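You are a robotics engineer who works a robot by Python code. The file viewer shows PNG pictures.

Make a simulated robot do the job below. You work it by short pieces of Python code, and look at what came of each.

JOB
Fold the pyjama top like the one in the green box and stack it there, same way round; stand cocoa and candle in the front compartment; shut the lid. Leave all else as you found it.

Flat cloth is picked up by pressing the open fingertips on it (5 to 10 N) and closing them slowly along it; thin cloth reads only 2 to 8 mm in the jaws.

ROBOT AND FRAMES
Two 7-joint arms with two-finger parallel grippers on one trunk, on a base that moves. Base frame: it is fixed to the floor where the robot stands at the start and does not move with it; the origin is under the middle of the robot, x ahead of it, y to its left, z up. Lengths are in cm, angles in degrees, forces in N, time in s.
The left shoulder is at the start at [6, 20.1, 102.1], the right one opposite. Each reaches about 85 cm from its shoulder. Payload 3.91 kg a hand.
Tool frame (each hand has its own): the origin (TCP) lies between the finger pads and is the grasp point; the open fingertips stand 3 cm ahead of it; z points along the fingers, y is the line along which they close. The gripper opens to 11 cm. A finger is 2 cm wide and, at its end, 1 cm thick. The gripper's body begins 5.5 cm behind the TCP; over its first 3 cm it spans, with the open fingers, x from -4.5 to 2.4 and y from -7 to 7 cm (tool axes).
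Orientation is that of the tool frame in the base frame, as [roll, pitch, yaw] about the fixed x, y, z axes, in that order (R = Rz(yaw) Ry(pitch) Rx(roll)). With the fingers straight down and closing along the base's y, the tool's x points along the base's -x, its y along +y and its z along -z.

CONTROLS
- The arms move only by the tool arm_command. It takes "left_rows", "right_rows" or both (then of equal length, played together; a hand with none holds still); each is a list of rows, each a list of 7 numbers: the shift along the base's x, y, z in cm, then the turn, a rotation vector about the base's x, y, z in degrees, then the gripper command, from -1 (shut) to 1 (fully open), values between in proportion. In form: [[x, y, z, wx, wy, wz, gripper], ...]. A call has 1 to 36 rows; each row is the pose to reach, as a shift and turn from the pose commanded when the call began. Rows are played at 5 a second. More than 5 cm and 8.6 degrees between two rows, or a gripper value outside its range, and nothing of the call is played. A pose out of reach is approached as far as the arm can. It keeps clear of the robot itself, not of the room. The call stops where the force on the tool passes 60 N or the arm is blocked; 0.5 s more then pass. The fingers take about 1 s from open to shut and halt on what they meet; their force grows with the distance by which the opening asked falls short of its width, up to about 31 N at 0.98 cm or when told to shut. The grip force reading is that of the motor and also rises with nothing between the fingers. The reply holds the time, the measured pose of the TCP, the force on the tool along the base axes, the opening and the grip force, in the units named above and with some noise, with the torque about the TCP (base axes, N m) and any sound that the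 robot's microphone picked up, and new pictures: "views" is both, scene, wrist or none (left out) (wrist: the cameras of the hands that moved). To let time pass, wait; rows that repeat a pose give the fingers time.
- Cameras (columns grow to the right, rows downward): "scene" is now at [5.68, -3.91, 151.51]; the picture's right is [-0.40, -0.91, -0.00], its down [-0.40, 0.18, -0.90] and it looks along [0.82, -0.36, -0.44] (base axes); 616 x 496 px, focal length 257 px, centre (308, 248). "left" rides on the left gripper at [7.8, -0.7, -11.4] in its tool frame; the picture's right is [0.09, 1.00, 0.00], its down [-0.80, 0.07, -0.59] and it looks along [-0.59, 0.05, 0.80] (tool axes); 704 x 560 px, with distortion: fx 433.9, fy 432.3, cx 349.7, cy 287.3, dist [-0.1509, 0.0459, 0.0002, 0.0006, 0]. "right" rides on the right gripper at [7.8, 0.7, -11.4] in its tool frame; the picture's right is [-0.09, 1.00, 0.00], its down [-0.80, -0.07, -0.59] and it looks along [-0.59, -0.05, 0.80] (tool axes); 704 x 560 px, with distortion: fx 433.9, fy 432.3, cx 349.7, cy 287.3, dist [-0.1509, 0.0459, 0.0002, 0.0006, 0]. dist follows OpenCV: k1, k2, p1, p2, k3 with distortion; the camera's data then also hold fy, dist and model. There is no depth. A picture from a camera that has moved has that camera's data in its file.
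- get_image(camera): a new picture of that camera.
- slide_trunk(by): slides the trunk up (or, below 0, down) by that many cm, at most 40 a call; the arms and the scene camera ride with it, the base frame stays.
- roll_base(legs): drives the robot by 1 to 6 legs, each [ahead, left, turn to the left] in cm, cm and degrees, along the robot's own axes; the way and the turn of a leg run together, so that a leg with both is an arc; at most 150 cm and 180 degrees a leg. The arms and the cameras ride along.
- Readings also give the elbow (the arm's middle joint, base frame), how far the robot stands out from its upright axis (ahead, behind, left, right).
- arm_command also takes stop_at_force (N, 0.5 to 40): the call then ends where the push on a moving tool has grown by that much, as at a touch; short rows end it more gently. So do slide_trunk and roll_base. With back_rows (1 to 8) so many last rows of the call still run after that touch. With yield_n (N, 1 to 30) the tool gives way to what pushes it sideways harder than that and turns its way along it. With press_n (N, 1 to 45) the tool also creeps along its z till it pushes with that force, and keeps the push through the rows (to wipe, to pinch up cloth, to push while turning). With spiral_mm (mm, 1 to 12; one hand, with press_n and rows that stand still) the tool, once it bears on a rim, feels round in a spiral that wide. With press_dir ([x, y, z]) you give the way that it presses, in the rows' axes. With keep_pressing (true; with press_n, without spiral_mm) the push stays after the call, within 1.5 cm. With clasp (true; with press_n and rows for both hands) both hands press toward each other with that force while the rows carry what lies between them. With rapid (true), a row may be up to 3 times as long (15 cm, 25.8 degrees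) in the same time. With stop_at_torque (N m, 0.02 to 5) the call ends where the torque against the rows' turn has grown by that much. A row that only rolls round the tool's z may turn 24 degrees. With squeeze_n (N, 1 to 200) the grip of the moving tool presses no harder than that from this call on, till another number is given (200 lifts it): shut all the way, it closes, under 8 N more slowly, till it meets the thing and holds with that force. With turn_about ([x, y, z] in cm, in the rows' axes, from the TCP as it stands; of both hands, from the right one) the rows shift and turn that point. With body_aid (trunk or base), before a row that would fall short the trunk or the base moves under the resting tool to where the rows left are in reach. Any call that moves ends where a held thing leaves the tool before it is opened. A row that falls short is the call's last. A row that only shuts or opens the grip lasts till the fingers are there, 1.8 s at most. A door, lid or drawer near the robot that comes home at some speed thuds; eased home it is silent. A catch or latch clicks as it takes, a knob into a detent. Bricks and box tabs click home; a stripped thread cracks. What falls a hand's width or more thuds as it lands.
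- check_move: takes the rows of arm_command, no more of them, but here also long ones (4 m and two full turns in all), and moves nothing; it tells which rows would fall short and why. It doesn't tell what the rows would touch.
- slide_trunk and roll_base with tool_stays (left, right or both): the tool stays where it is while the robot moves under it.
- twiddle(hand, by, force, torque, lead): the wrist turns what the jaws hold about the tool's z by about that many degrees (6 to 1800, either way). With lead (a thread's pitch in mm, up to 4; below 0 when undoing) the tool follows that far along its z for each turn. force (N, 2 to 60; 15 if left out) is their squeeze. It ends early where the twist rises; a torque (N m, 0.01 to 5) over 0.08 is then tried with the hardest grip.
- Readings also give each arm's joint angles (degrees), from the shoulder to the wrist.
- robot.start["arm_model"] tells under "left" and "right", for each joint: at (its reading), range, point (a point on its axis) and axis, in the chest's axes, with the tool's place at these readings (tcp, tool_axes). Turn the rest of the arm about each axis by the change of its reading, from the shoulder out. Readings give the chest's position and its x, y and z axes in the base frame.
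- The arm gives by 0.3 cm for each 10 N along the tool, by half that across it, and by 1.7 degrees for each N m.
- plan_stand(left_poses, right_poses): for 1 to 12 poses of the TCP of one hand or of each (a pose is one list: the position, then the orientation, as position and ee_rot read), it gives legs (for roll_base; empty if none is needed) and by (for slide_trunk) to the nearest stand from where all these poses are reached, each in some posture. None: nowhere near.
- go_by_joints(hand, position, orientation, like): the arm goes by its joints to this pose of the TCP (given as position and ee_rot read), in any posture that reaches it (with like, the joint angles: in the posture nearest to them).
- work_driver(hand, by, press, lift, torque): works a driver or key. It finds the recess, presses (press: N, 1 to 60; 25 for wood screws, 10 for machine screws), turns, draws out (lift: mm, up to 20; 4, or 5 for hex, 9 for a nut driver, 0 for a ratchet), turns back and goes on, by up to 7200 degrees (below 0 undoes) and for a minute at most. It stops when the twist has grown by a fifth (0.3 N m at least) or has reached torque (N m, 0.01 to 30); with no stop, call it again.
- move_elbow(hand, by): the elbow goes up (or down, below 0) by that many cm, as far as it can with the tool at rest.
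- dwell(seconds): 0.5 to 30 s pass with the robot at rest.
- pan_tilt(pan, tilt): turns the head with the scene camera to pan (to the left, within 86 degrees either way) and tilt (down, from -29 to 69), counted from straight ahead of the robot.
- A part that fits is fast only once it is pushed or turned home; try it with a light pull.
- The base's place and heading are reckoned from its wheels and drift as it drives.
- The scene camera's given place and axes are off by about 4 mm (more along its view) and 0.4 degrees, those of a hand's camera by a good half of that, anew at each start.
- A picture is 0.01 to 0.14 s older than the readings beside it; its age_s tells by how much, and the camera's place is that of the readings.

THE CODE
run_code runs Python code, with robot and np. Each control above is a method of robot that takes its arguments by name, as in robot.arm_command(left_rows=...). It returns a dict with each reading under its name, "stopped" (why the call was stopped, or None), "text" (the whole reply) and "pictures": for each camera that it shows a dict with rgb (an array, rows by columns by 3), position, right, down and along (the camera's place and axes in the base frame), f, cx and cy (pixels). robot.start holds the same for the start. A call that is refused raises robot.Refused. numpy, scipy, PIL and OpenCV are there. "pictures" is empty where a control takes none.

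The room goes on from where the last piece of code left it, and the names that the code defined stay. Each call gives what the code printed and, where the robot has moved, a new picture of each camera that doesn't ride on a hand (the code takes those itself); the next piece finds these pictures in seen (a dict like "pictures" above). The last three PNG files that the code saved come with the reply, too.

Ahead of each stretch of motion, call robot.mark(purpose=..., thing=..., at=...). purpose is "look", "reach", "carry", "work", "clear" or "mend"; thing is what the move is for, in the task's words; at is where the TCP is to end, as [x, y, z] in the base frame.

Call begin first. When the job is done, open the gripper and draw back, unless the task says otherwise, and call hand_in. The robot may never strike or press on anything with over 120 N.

Request:
begin()

```text
The code runs in /workdir/runs/start0.
time_s: 0.0
left_position: [37.62, -3.41, 126.17]
left_ee_rot: [180.0, 0.0, 180.0]
left_wrist_force: [0.0, 0.0, 0.0]
left_wrist_torque: [0.0, 0.0, 0.0]
left_finger_gap: 10.99
left_grasp_force: 0.0
left_joint angles: [-57.3, 32.8, -15.9, 47.9, -6.6, 113.8, 40.8]
left_elbow: [15.9, 15.4, 134.1]
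right_position: [30.21, -42.12, 123.32]
right_ee_rot: [179.9, -0.1, 180.0]
right_wrist_force: [0.0, 0.0, 0.0]
right_wrist_torque: [0.0, 0.0, 0.0]
right_finger_gap: 10.99
right_grasp_force: 0.0
right_joint angles: [36.3, -6.2, 18.3, 70.9, -18.0, 107.8, -24.6]
right_elbow: [3.1, -29.6, 134.4]
trunk travel left (down, up): [-46.5, 12.5]
robot x, y, heading: [-0.13, 0.25, 0.1]
stands out: [43.0, 29.0, 30.0, 49.0]
chest position: [0.11, -0.1, 102.08]
chest axes: [[1.0, 0.0, -0.0011], [0.0, 1.0, 0.001], [0.0011, -0.001, 1.0]]
head pan, tilt: [-23.8, 25.7]
at 0 s; pictures: scene
```

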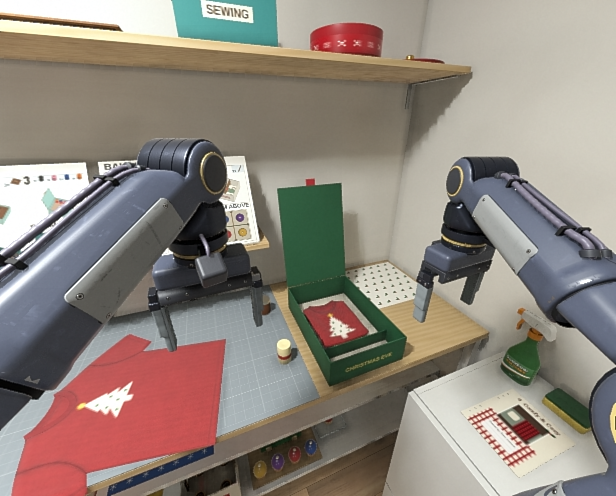

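```python
import numpy as np, cv2
from PIL import Image
print(robot.start.keys())
print(robot.start['text'])
print(robot.start['arm_model'])
def save(p,name,scale=1):
    im=Image.fromarray(p['rgb'])
    if scale!=1: im=im.resize((int(im.width*scale),int(im.height*scale)),Image.LANCZOS)
    im.save(name)
P={}
for c in ['scene','left','right']:
    r=robot.get_image(camera=c)
    P[c]=r['pictures'][c]
    print({k:v for k,v in P[c].items() if k!='rgb'})
save(P['scene'],'s.png',2);save(P['left'],'l.png',1.5);save(P['right'],'r.png',1.5)
```

```text
dict_keys(['stopped', 'text', 'time_s', 'left_position', 'left_ee_rot', 'left_wrist_force', 'left_wrist_torque', 'left_finger_gap', 'left_grasp_force', 'left_joint angles', 'left_elbow', 'right_position', 'right_ee_rot', 'right_wrist_force', 'right_wrist_torque', 'right_finger_gap', 'right_grasp_force', 'right_joint angles', 'right_elbow', 'trunk travel left (down, up)', 'robot x, y, heading', 'stands out', 'chest position', 'chest axes', 'head pan, tilt', 'pictures', 'arm_model'])
time_s: 0.0
left_position: [37.62, -3.41, 126.17]
left_ee_rot: [180.0, 0.0, 180.0]
left_wrist_force: [0.0, 0.0, 0.0]
left_wrist_torque: [0.0, 0.0, 0.0]
left_finger_gap: 10.99
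left_grasp_force: 0.0
left_joint angles: [-57.3, 32.8, -15.9, 47.9, -6.6, 113.8, 40.8]
left_elbow: [15.9, 15.4, 134.1]
right_position: [30.21, -42.12, 123.32]
right_ee_rot: [179.9, -0.1, 180.0]
right_wrist_force: [0.0, 0.0, 0.0]
right_wrist_torque: [0.0, 0.0, 0.0]
right_finger_gap: 10.99
right_grasp_force: 0.0
right_joint angles: [36.3, -6.2, 18.3, 70.9, -18.0, 107.8, -24.6]
right_elbow: [3.1, -29.6, 134.4]
trunk travel left (down, up): [-46.5, 12.5]
robot x, y, heading: [-0.13, 0.25, 0.1]
stands out: [43.0, 29.0, 30.0, 49.0]
chest position: [0.11, -0.1, 102.08]
chest axes: [[1.0, 0.0, -0.0011], [0.0, 1.0, 0.001], [0.0011, -0.001, 1.0]]
head pan, tilt: [-23.8, 25.7]
{'left': {'at': [-57.32, 32.81, -15.89, 47.94, -6.6, 113.84, 40.85], 'range': [[-129.0, 129.0], [-84.0, 118.0], [-147.0, 147.0], [2.0, 152.0], [-164.0, 164.0], [-115.0, 115.0], [-172.0, 172.0]], 'point': [[5.9, 14.71, -15.1], [5.89, 20.24, 0.01], [8.84, 18.83, 9.61], [15.74, 15.54, 32.0], [22.63, 9.57, 36.06], [37.29, -3.11, 44.7], [37.3, -3.13, 37.7]], 'axis': [[-0.001, 0.3438, 0.939], [0.842, 0.507, -0.1847], [-0.2915, 0.1393, -0.9464], [0.6854, 0.7205, -0.1051], [-0.6907, 0.5976, -0.4072], [0.6544, 0.7562, -0.0001], [-0.0024, 0.0022, 1.0]], 'slides': [False, False, False, False, False, False, False], 'tcp': [37.34, -3.15, 24.2], 'tool_axes': [[-1.0, 0.0004, -0.0024], [0.0004, 1.0, -0.0022], [0.0024, -0.0022, -1.0]]}, 'right': {'at': [36.34, -6.19, 18.35, 70.88, -17.97, 107.78, -24.6], 'range': [[-129.0, 129.0], [-84.0, 118.0], [-147.0, 147.0], [2.0, 152.0], [-164.0, 164.0], [-115.0, 115.0], [-172.0, 172.0]], 'point': [[5.9, -14.53, -15.07], [5.89, -20.04, 0.05], [4.99, -22.88, 9.74], [2.91, -29.5, 32.36], [11.55, -33.45, 35.42], [29.92, -41.86, 41.92], [29.92, -41.86, 34.92]], 'axis': [[0.001, 0.342, -0.9397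], [0.5923, 0.7569, 0.2761], [-0.088, -0.2799, 0.956], [0.3101, 0.9043, 0.2933], [0.8656, -0.3962, 0.3063], [0.4163, 0.9092, -0.0004], [0.0008, -0.0008, -1.0]], 'slides': [False, False, False, False, False, False, False], 'tcp': [29.94, -41.87, 21.42], 'tool_axes': [[-1.0, 0.0, -0.0008], [0.0, 1.0, -0.0008], [0.0008, -0.0008, -1.0]]}}
{'position': array([  5.68,  -3.91, 151.51]), 'right': array([-4.038e-01, -9.149e-01, -5.000e-04]), 'down': array([-0.3983,  0.1762, -0.9002]), 'along': array([ 0.8236, -0.3633, -0.4355]), 'f': 256.7, 'cx': 308.0, 'cy': 248.0, 'age_s': 0.041}
{'position': array([ 29.82,  -4.12, 137.55]), 'right': array([-0.0863,  0.9963, -0.001 ]), 'down': array([0.8009, 0.0699, 0.5947]), 'along': array([ 0.5926,  0.0505, -0.8039]), 'f': 433.9, 'cx': 349.7, 'cy': 287.3, 'fy': 432.3, 'dist': array([-0.1509,  0.0459,  0.0002,  0.0006,  0.    ]), 'model': 'radial', 'age_s': 0.049}
{'position': array([ 22.49, -41.39, 134.72]), 'right': array([8.89e-02, 9.96e-01, 5.00e-04]), 'down': array([ 0.8016, -0.0719,  0.5935]), 'along': array([ 0.5912, -0.0524, -0.8049]), 'f': 433.9, 'cx': 349.7, 'cy': 287.3, 'fy': 432.3, 'dist': array([-0.1509,  0.0459,  0.0002,  0.0006,  0.    ]), 'model': 'radial', 'age_s': 0.054}
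at 0 s; pictures: s.png, l.png, r.png
```

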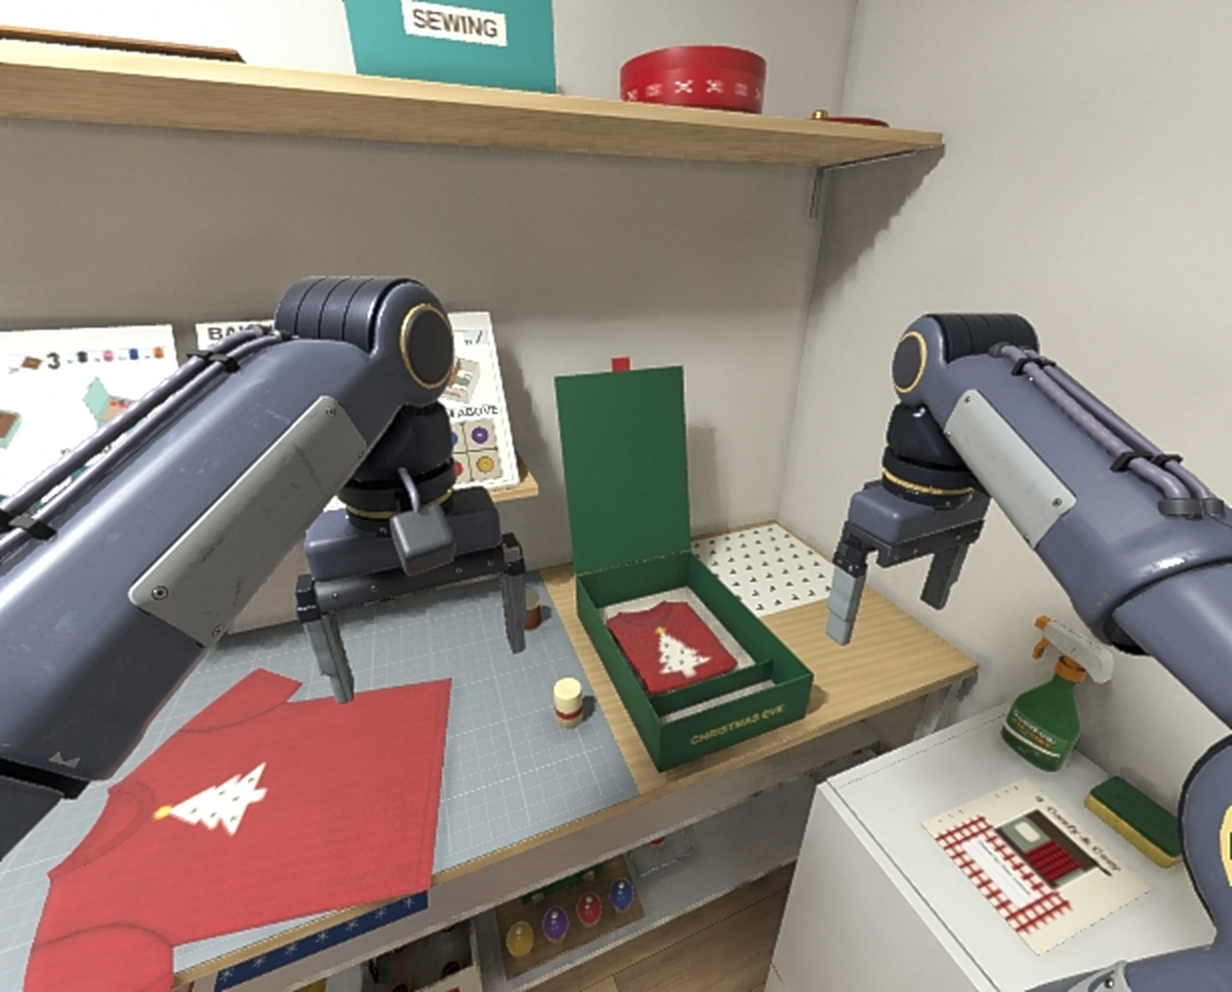

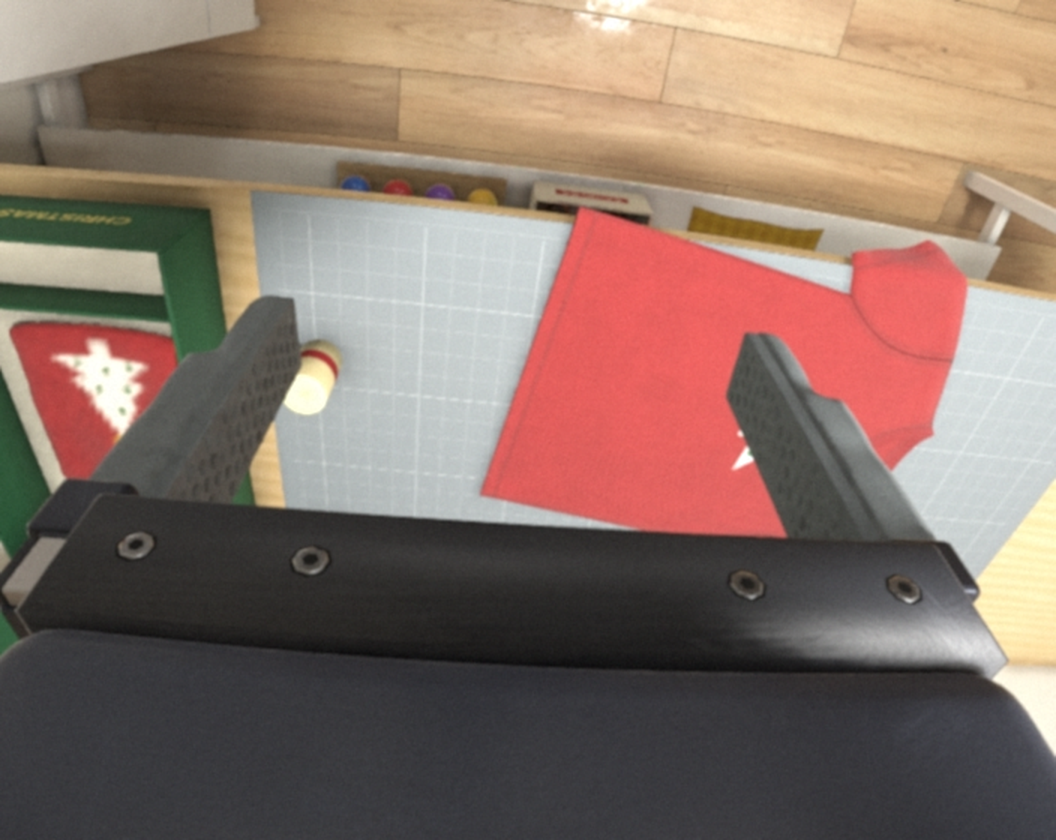

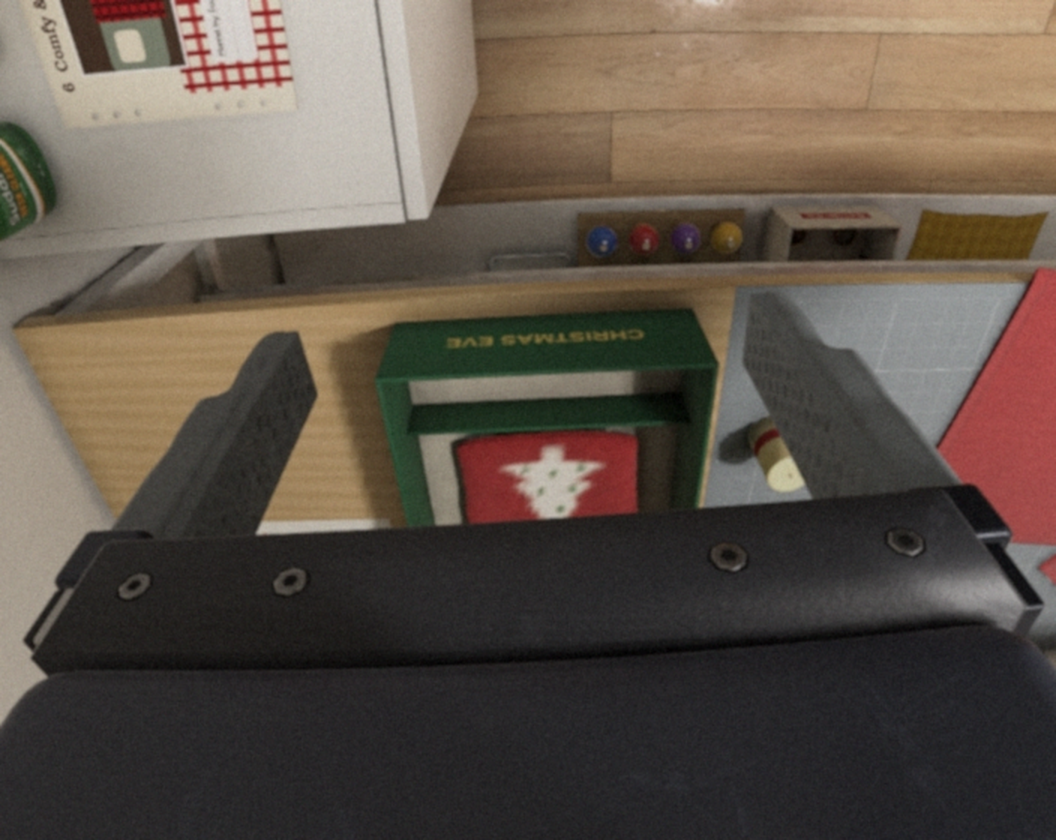

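```python
def ray(p,u,v):
    if 'dist' in p:
        K=np.array([[p['f'],0,p['cx']],[0,p['fy'],p['cy']],[0,0,1.]])
        x,y=cv2.undistortPointsIter(np.array([[[u,v]]],float),K,np.array(p['dist']),None,None,(3,100,1e-9))[0,0]
    else:
        x=(u-p['cx'])/p['f'];y=(v-p['cy'])/p['f']
    d=p['along']+x*p['right']+y*p['down']
    return np.array(p['position']),d/np.linalg.norm(d)
def onz(p,u,v,z):
    o,d=ray(p,u,v);return o+d*(z-o[2])/d[2]
def tri(*obs):
    A=np.zeros((3,3));b=np.zeros(3);R=[]
    for p,u,v in obs:
        o,d=ray(p,u,v);M=np.eye(3)-np.outer(d,d);A+=M;b+=M@o;R.append((o,M))
    X=np.linalg.solve(A,b)
    return X.round(2),[round(float(np.linalg.norm(M@(X-o))),2) for o,M in R]
def proj(p,X):
    X=np.atleast_2d(np.array(X,float))-p['position']
    z=X@p['along'];x=X@p['right']/z;y=X@p['down']/z
    if 'dist' in p:
        k1,k2,p1,p2,k3=p['dist'];r2=x*x+y*y;s=1+k1*r2+k2*r2*r2
        xd=x*s+2*p1*x*y+p2*(r2+2*x*x);yd=y*s+p1*(r2+2*y*y)+2*p2*x*y
        return np.c_[xd*p['f']+p['cx'],yd*p['fy']+p['cy']]
    return np.c_[x*p['f']+p['cx'],y*p['f']+p['cy']]
def crop(p,box,name,s=6,grid=10):
    x0,y0,x1,y1=box
    im=cv2.resize(p['rgb'][y0:y1,x0:x1],None,fx=s,fy=s,interpolation=cv2.INTER_CUBIC)
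    im=np.ascontiguousarray(im)
    if grid:
        for x in range((x0//grid+1)*grid,x1,grid):
            X=int((x-x0+.5)*s);cv2.line(im,(X,0),(X,8),(255,255,0),1);cv2.putText(im,str(x),(X-12,20),0,.35,(255,255,0),1)
        for y in range((y0//grid+1)*grid,y1,grid):
            Y=int((y-y0+.5)*s);cv2.line(im,(0,Y),(8,Y),(255,255,0),1);cv2.putText(im,str(y),(10,Y+4),0,.35,(255,255,0),1)
    Image.fromarray(im).save(name)
S,L,Rr=P['scene'],P['left'],P['right']
print('hem near',tri((S,215,445),(L,580/1.5,209/1.5),(Rr,1035/1.5,270/1.5)))
print('hem far',tri((S,225.5,339.5),(L,481/1.5,494/1.5)))
print('mat corner',tri((S,319.5,397),(L,251/1.5,191/1.5),(Rr,736/1.5,288/1.5)))
print('box FL top',tri((S,330,362),(L,158/1.5,252/1.5),(Rr,718/1.5,364/1.5)))
print('box FL bot',tri((S,330,386),(L,209/1.5,210/1.5),(Rr,693/1.5,310/1.5)))
print('box FR top',tri((S,406.5,337),(Rr,376/1.5,378/1.5)))
print('box FR bot',tri((S,403,358),(Rr,393/1.5,324/1.5)))
print('candle top',tri((S,284,344),(L,305/1.5,395/1.5),(Rr,786/1.5,474/1.5)))
crop(S,(255,270,425,400),'a.png',7)
crop(Rr,(235,190,555,370),'b.png',4,20)
crop(L,(0,110,250,370),'c.png',4,20)
```

```text
hem near (array([46.01,  2.14, 83.64]), [0.32, 0.28, 0.19])
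hem far (array([79.72, -4.66, 82.52]), [0.16, 0.16])
mat corner (array([ 46.28, -25.44,  83.97]), [0.24, 0.24, 0.01])
box FL top (array([ 48.  , -29.26,  93.71]), [0.2, 0.26, 0.21])
box FL bot (array([ 47.8 , -29.26,  84.53]), [0.2, 0.21, 0.06])
box FR top (array([ 46.99, -54.78,  93.27]), [0.01, 0.01])
box FR bot (array([ 46.76, -54.92,  84.62]), [0.07, 0.07])
candle top (array([ 62.39, -20.8 ,  90.11]), [0.06, 0.12, 0.06])
at 0 s; pictures: a.png, b.png, c.png
```

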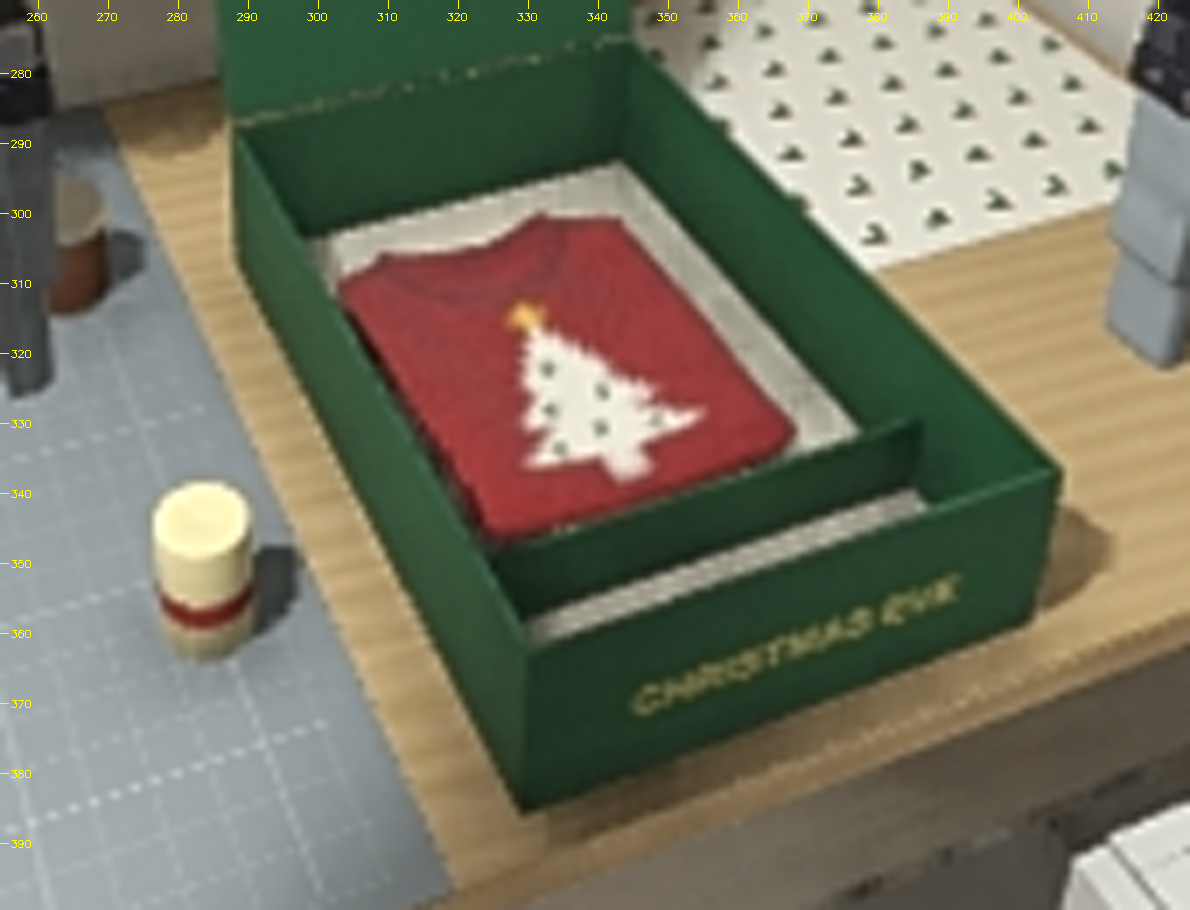

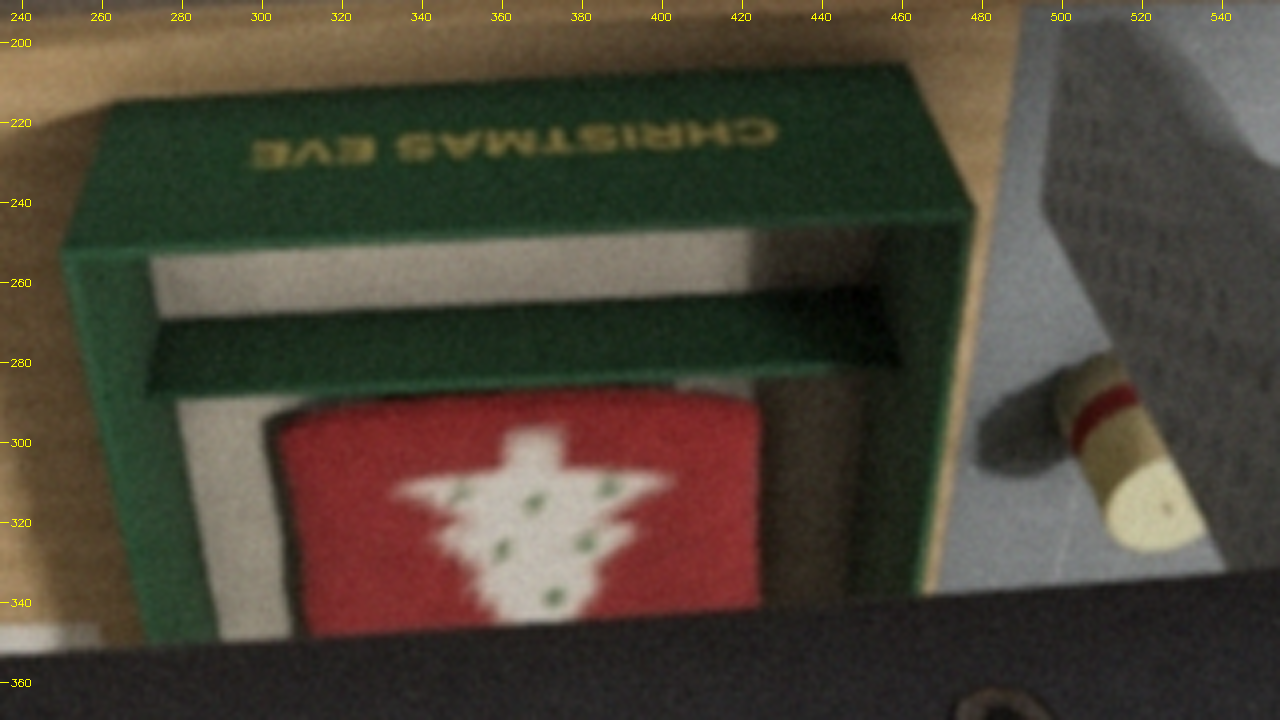

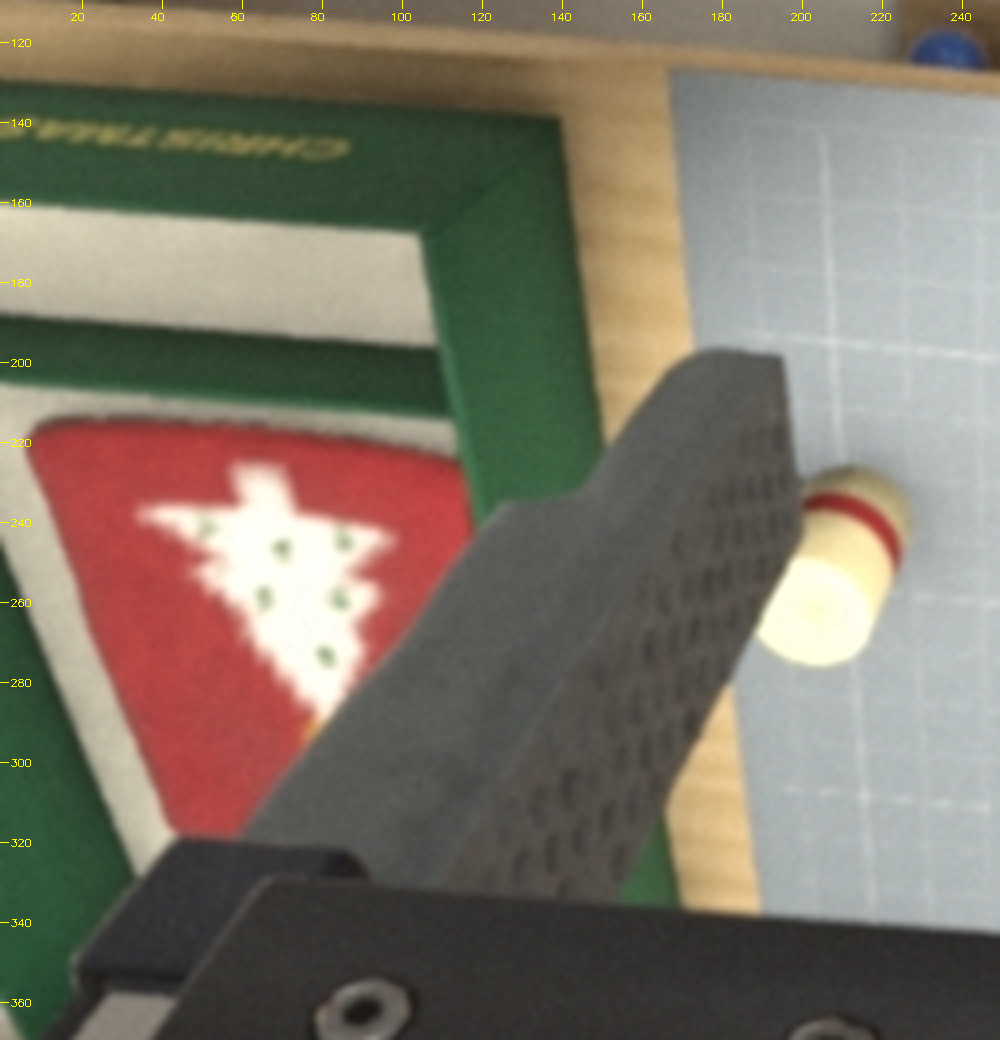

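```python
def ortho(p,z,xr,yr,name=None,s=12,grid=5):
    # picture: up = +x, left = +y
    xs=np.arange(xr[1],xr[0],-1/s);ys=np.arange(yr[1],yr[0],-1/s)
    Y,X=np.meshgrid(ys,xs)
    pts=np.c_[X.ravel(),Y.ravel(),np.full(X.size,z)]
    uv=proj(p,pts)
    D=pts-p['position'];zz=D@p['along']
    r2=((D@p['right'])**2+(D@p['down'])**2)/np.maximum(zz,1e-6)**2
    bad=(zz<=0)|(r2>(4 if 'dist' not in p else 1.8))
    uv[bad]=-10
    im=cv2.remap(p['rgb'],uv[:,0].reshape(X.shape).astype('f4'),uv[:,1].reshape(X.shape).astype('f4'),cv2.INTER_CUBIC)
    raw=im.copy()
    if grid:
        ov=im.copy()
        for x in range(int(np.ceil(xr[0]/grid))*grid,int(xr[1])+1,grid):
            r=int(round((xr[1]-x)*s));cv2.line(ov,(0,r),(im.shape[1],r),(0,255,255),1)
        for y in range(int(np.ceil(yr[0]/grid))*grid,int(yr[1])+1,grid):
            c=int(round((yr[1]-y)*s));cv2.line(ov,(c,0),(c,im.shape[0]),(0,255,255),1)
        im=cv2.addWeighted(im,.75,ov,.25,0)
        for x in range(int(np.ceil(xr[0]/grid))*grid,int(xr[1])+1,grid):
            r=int(round((xr[1]-x)*s));cv2.putText(im,str(x),(2,r+4),0,.45,(255,255,0),1)
        for y in range(int(np.ceil(yr[0]/grid))*grid,int(yr[1])+1,grid):
            c=int(round((yr[1]-y)*s));cv2.putText(im,str(y),(c-10,14),0,.45,(255,255,0),1)
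    if name: Image.fromarray(im).save(name)
    return raw
ortho(S,84,(30,110),(-65,55),'a.png',11);
ortho(L,84,(30,100),(-45,60),'b.png',11);
ortho(S,87,(42,100),(-62,-22),'c.png',18);
print(tri((S,357/1+0,328.5),(Rr,333,312)))
for nm,o in dict(tipR=[(S,355.5,328.5),(Rr,332,312.3),(L,34,238)],tipL=[(S,329.5,336),(Rr,404,309.5),(L,99,244)],dot=[(S,332.8,322.3),(Rr,373,339),(L,81,273.5)],dot2=[(S,340.5,330.7),(Rr,368,315),(L,70,246.5)]).items(): print(nm,tri(*o))
```

```text
(array([ 61.55, -47.25,  87.08]), [0.07, 0.07])
tipR (array([ 62.51, -47.5 ,  86.23]), [0.16, 0.1, 0.21])
tipL (array([ 62.61, -37.11,  86.65]), [0.11, 0.13, 0.17])
dot (array([ 68.63, -41.84,  86.  ]), [0.22, 0.14, 0.21])
dot2 (array([ 63.87, -42.31,  85.89]), [0.21, 0.18, 0.21])
at 0 s; pictures: a.png, b.png, c.png
```

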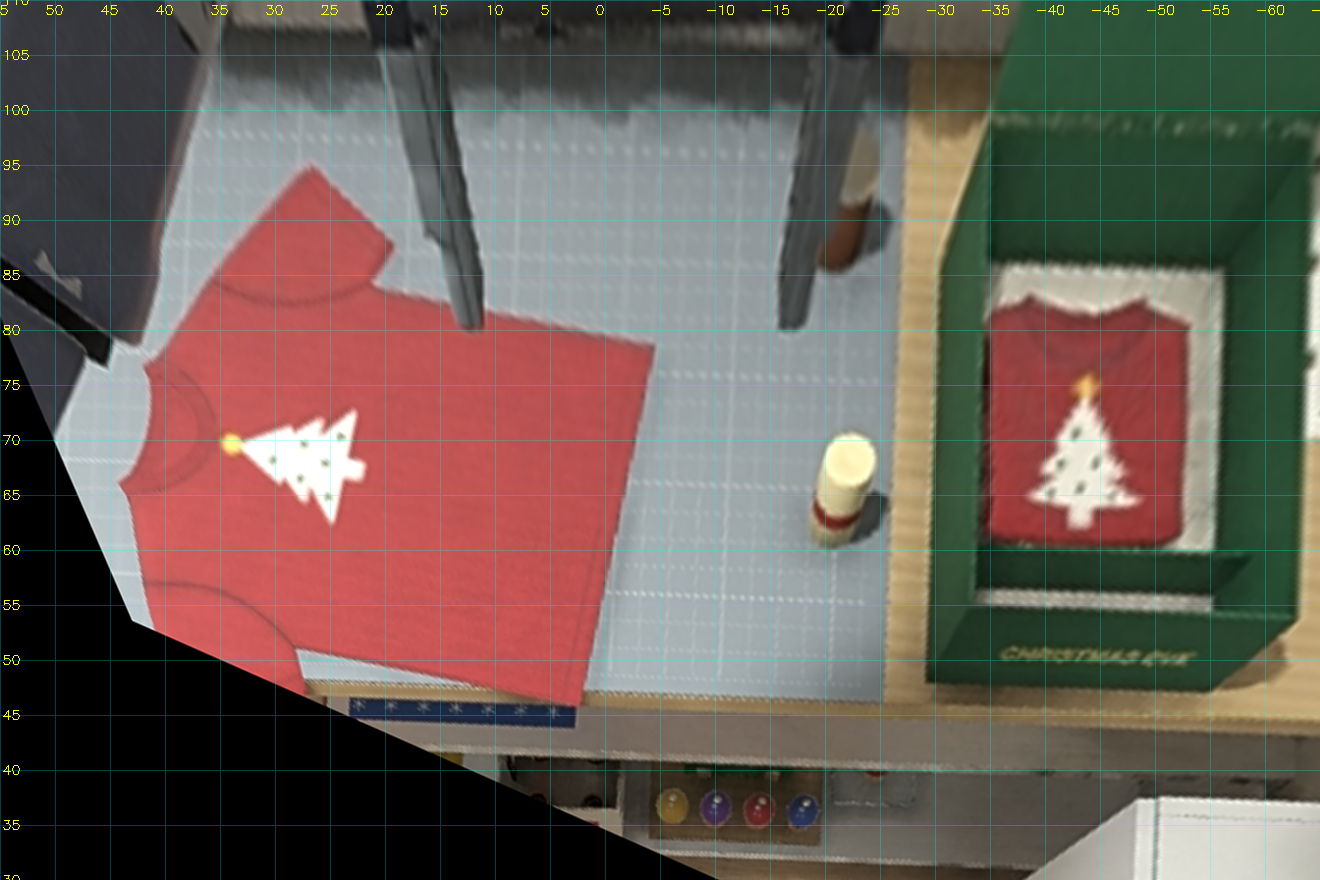

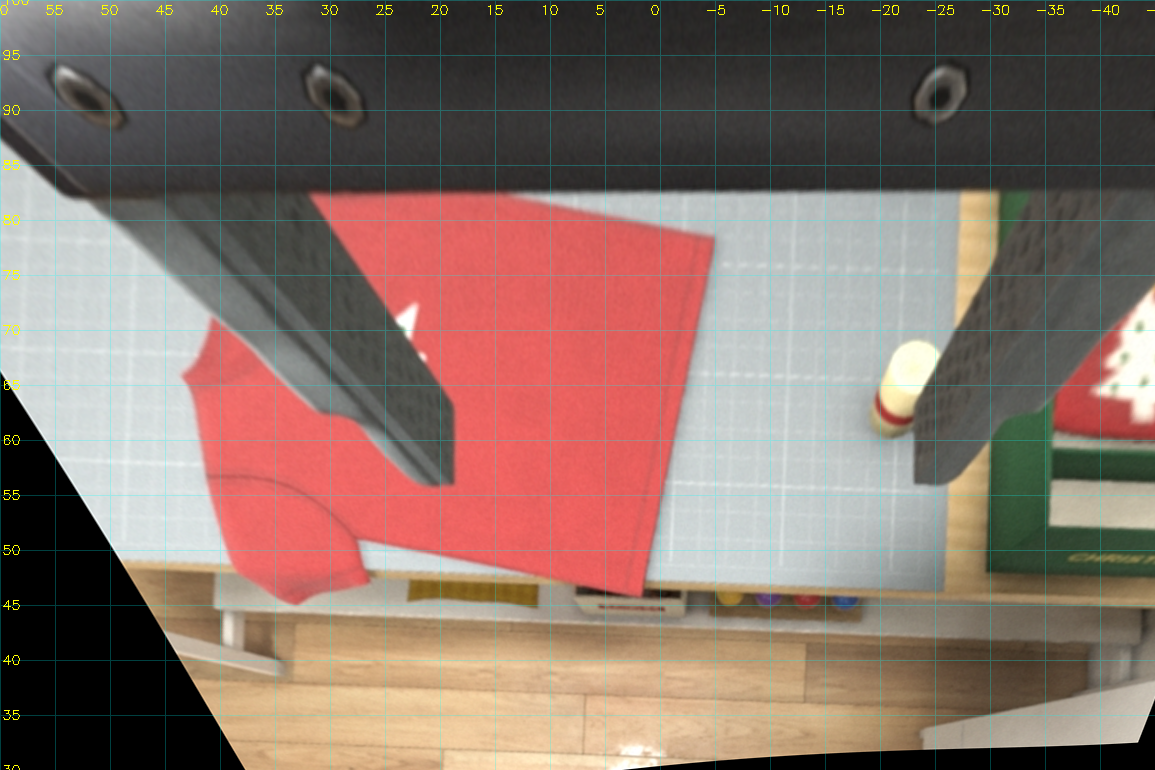

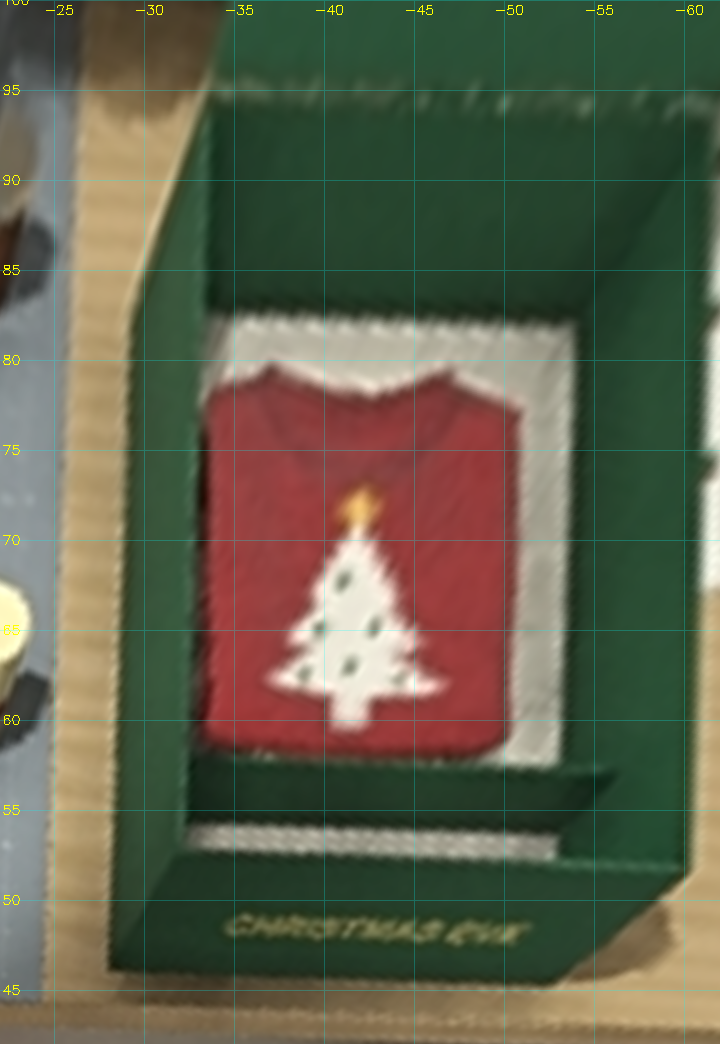

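```python
from scipy.spatial.transform import Rotation as Rot, Slerp
print('cabinet corner',tri((S,412,391),(Rr,428/1.5,218/1.5)))
print('table FR corner',tri((S,489,332),(Rr,14/1.5,324/1.5)))
print('ball blue',tri((S,311,446),(Rr,603/1.5,240/1.5),(L,355/1.5,187/1.5)))
for nm,(u,v) in dict(backwall1=(270,285),backwall2=(115,317),backR=(389,260),cocoa=(265,313)).items(): print(nm,onz(S,u,v,84).round(1))
print('hinge',onz(S,288,287.5,93.5).round(1),onz(S,345,274.5,93.5).round(1))
print('model near corners R cam',onz(Rr,304,298,86).round(1),onz(Rr,425,292,86).round(1),onz(Rr,311,348,86).round(1),onz(Rr,425,340,86).round(1),onz(Rr,365,288,86).round(1))
print('model S',[onz(S,*uv,86.1).round(1) for uv in [(303,310.5),(309,306),(332,300),(343,301),(368.5,331),(325,346)]])
print('divider',tri((S,386,329.5),(Rr,271,287)))
Hm=np.array([62.3,-1.3]);a=np.array([.2,.98]);l=np.array([.98,-.2])
def sp(A,Lt,z): return [*(Hm+a*A+l*Lt),z]
def Rdown(xaz):
    # fingers down, tool x pointing to azimuth xaz
    c,s=np.cos(np.radians(xaz)),np.sin(np.radians(xaz))
    x=np.array([c,s,0]);z=np.array([0,0,-1.]);return Rot.from_matrix(np.c_[x,np.cross(z,x),z])
def eul(R): return list(R.as_euler('xyz',degrees=True))
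RL=Rdown(78.5);RR=Rdown(-101.5)
lp=[sp(40.5,t,z)+eul(RL) for t,z in [(-9,87),(10,106),(9,87),(-10,106)]]
rp=[sp(3,t,z)+eul(RR) for t,z in [(-9,87),(10,106),(9,87),(-10,106)]]
print(robot.plan_stand(left_poses=lp,right_poses=rp)['text'])
crop(S,(0,320,240,496),'a.png',5,20)
```

```text
cabinet corner (array([ 38.34, -50.82,  82.31]), [0.29, 0.29])
table FR corner (array([ 42.36, -89.54,  85.76]), [0.11, 0.11])
ball blue (array([ 63.5 , -31.03,  23.54]), [0.2, 0.07, 0.15])
backwall1 [104.3 -28.1  84. ]
backwall2 [107.4  33.2  84. ]
backR [101.4 -94.9  84. ]
cocoa [ 86.1 -20.7  84. ]
hinge [ 85.9 -30.7  93.5] [ 85.2 -56.3  93.5]
model near corners R cam [ 59.6 -51.2  86. ] [ 60. -34.  86.] [ 69.5 -51.6  86. ] [ 69.4 -33.9  86. ] [ 58.6 -42.4  86. ]
model S [array([ 79.1, -34.1,  86.1]), array([ 80.6, -37.4,  86.1]), array([ 80.3, -47.6,  86.1]), array([ 77.9, -51.5,  86.1]), array([ 59.7, -50.9,  86.1]), array([ 59.8, -33.8,  86.1])]
divider (array([ 55.41, -54.73,  88.82]), [0.15, 0.15])
legs: [[22.5, 7.5, 0.0]]
by: 10.0
at 0 s; pictures: scene, a.png
```

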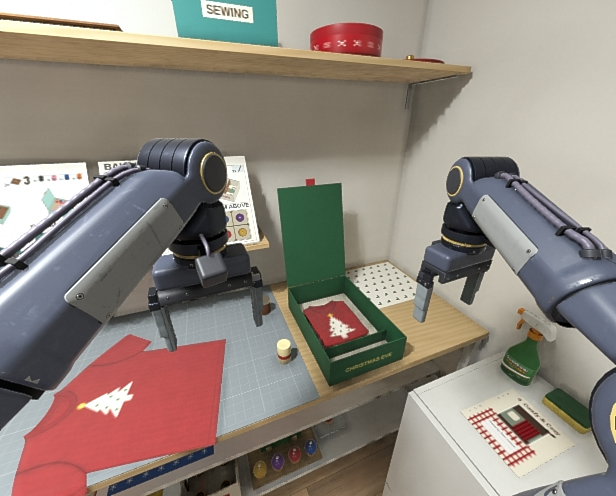

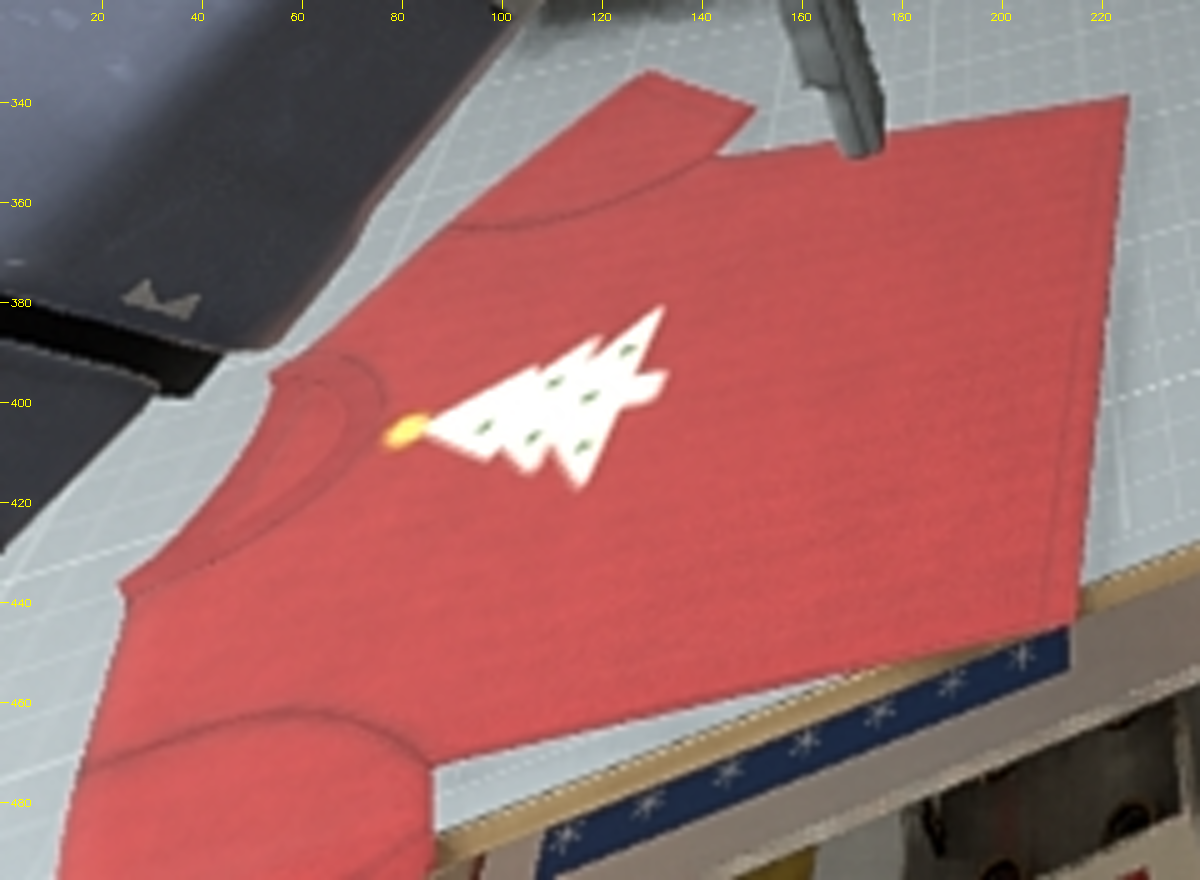

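```python
ST=dict(robot.start)
def upd(r):
    global ST
    for k,v in r.items():
        if k not in('pictures',): ST[k]=v
    return r
def cur(h): return np.array(ST[h+'_position'],float),Rot.from_euler('xyz',ST[h+'_ee_rot'],degrees=True)
def row(h,p,R,g,ref=None):
    p0,R0=ref if ref else cur(h)
    return [*map(float,np.array(p)-p0),*map(float,(R*R0.inv()).as_rotvec(degrees=True)),float(g)]
def gap(w): return float(np.clip(w/11*2-1,-1,1))
def chk(h,poses,off=(0,0,0)):
    return robot.check_move(**{h+'_rows':[row(h,np.array(p)-off,R,1) for p,R in poses]})
for off in [(15,19,5),(18,19,5),(18,19,10)]:
    print(off)
    print(chk('left',[(sp(40.5,t,z),RL) for t,z in [(-9,100),(-9,87),(10,106),(-9,87),(9,95),(9,87),(-10,106),(10.5,87)]],off)['text'])
    print(chk('right',[(sp(3,t,z),RR) for t,z in [(-9,100),(-9,87),(10,106),(-9,87),(9,95),(9,87),(-10,106),(10.5,87)]],off)['text'])
```

```text
(15, 19, 5)
every row is in reach
every row is in reach
(18, 19, 5)
every row is in reach
every row is in reach
(18, 19, 10)
every row is in reach
every row is in reach
at 0 s; pictures: scene
```

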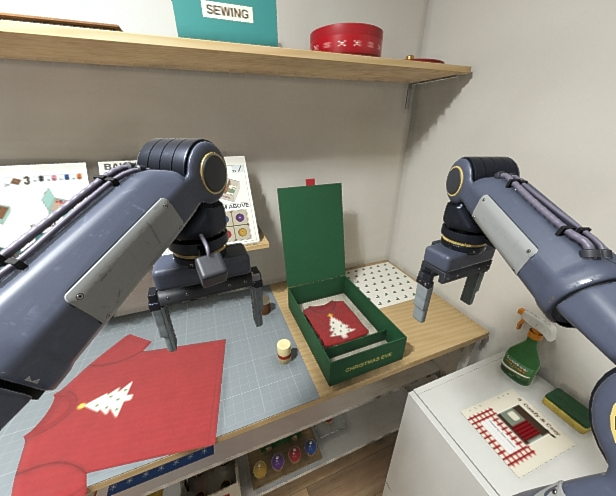

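```python
off=(16,19,0)
print(chk('left',[(sp(40.5,t,z),RL) for t,z in [(-9,100),(-9,87),(10,106),(-9,87),(9,95),(9,87),(-10,106),(11,87)]],off)['text'])
print(chk('right',[(sp(3,t,z),RR) for t,z in [(-9,100),(-9,87),(10,106),(-9,87),(9,95),(9,87),(-10,106),(11,87)]],off)['text'])
robot.mark(purpose='reach',thing='pyjama top',at=[53.6,15.6,126])
r=upd(robot.roll_base(legs=[[16,19,0]]));print(r['text'])
r=upd(robot.pan_tilt(pan=-6,tilt=50));print(r['stopped'])
P1={c:robot.get_image(camera=c)['pictures'][c] for c in ['scene','left','right']}
save(P1['left'],'l.png');save(P1['right'],'r.png');ortho(P1['scene'],84,(35,110),(-65,55),'a.png',10);
```

```text
every row is in reach
every row is in reach
time_s: 2.2
left_position: [53.52, 16.07, 126.15]
left_ee_rot: [180.0, -0.1, -179.9]
left_wrist_force: [0.1, 0.1, 0.2]
left_wrist_torque: [0.0, 0.01, 0.01]
left_finger_gap: 10.99
left_grasp_force: 0.1
left_joint angles: [-57.3, 32.8, -15.9, 47.9, -6.6, 113.9, 40.8]
left_elbow: [31.7, 34.8, 134.1]
right_position: [46.18, -22.71, 123.29]
right_ee_rot: [179.9, -0.2, -179.9]
right_wrist_force: [0.0, -0.4, 0.3]
right_wrist_torque: [0.03, 0.0, 0.0]
right_finger_gap: 10.99
right_grasp_force: 0.1
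right_joint angles: [36.3, -6.1, 18.3, 70.8, -18.0, 107.8, -24.6]
right_elbow: [19.0, -10.3, 134.4]
trunk travel left (down, up): [-46.5, 12.5]
robot x, y, heading: [15.71, 19.33, 0.1]
stands out: [43.0, 29.0, 30.0, 49.0]
chest position: [16.0, 19.29, 102.08]
chest axes: [[1.0, 0.0013, -0.0013], [-0.0013, 1.0, 0.0009], [0.0013, -0.0009, 1.0]]
head pan, tilt: [-23.8, 25.7]
None
at 3 s; pictures: scene, l.png, r.png, a.png
```

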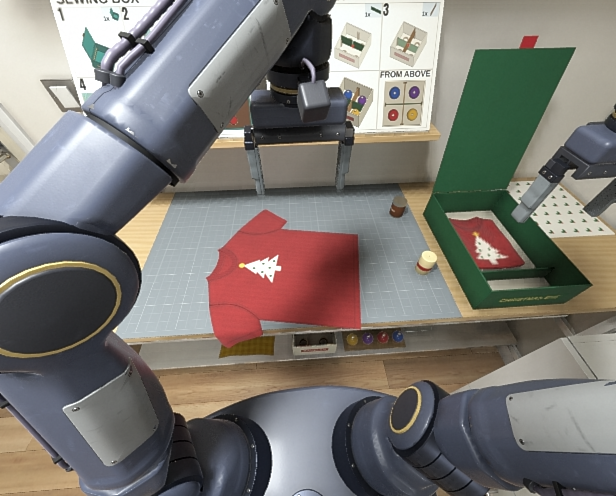

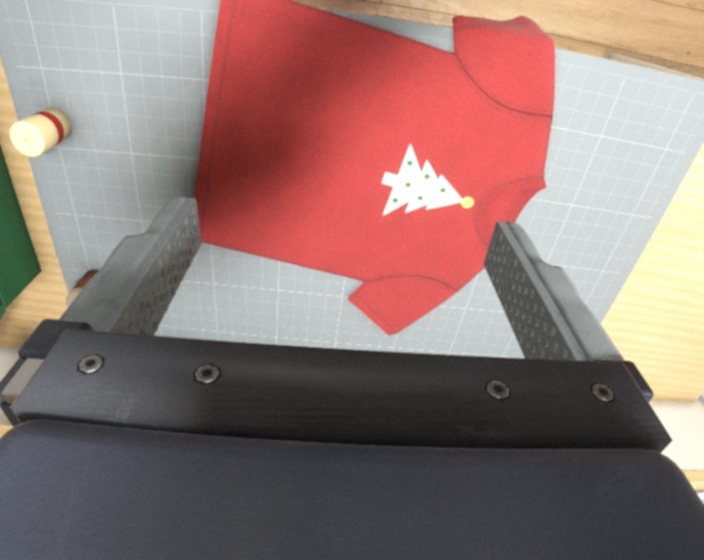

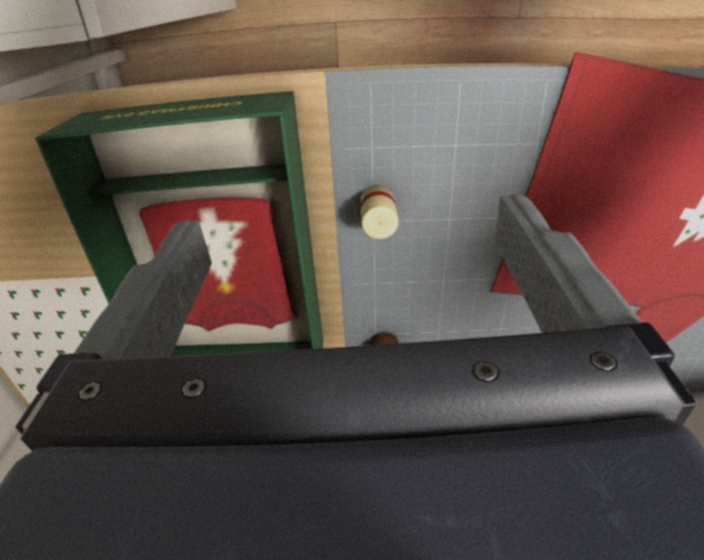

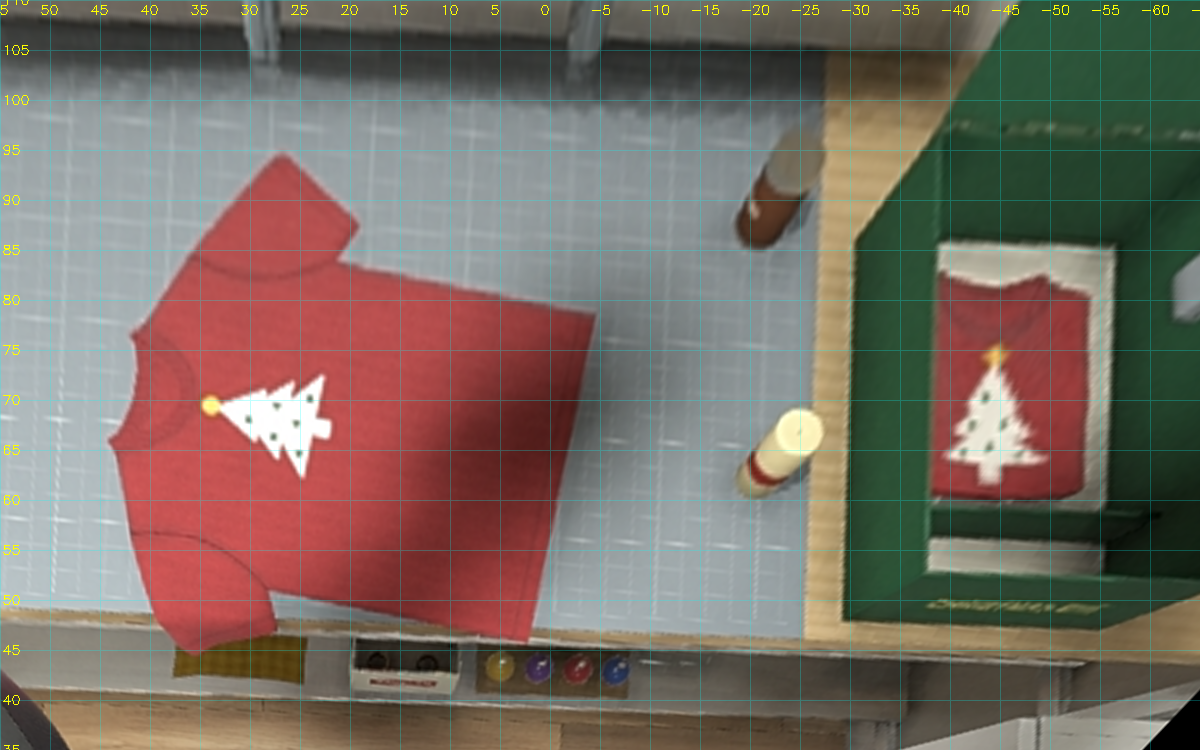

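```python
S1,L1,R1=P1['scene'],P1['left'],P1['right']
ortho(L1,84,(40,100),(-10,50),'a.png',18);
ortho(R1,86,(42,92),(-60,-12),'b.png',20);
crop(S1,(375,180,600,320),'c.png',6)
print(tri((L1,467,202),(S1,242,265),(S,80.5,405.5)))
print(tri((L1,410,144),(S1,273,283.5),(S,115.5,417.5)))
```

```text
(array([68.83, 33.39, 84.9 ]), [0.3, 0.15, 0.16])
(array([61.72, 24.39, 84.55]), [0.25, 0.26, 0.24])
at 3 s; pictures: a.png, b.png, c.png
```

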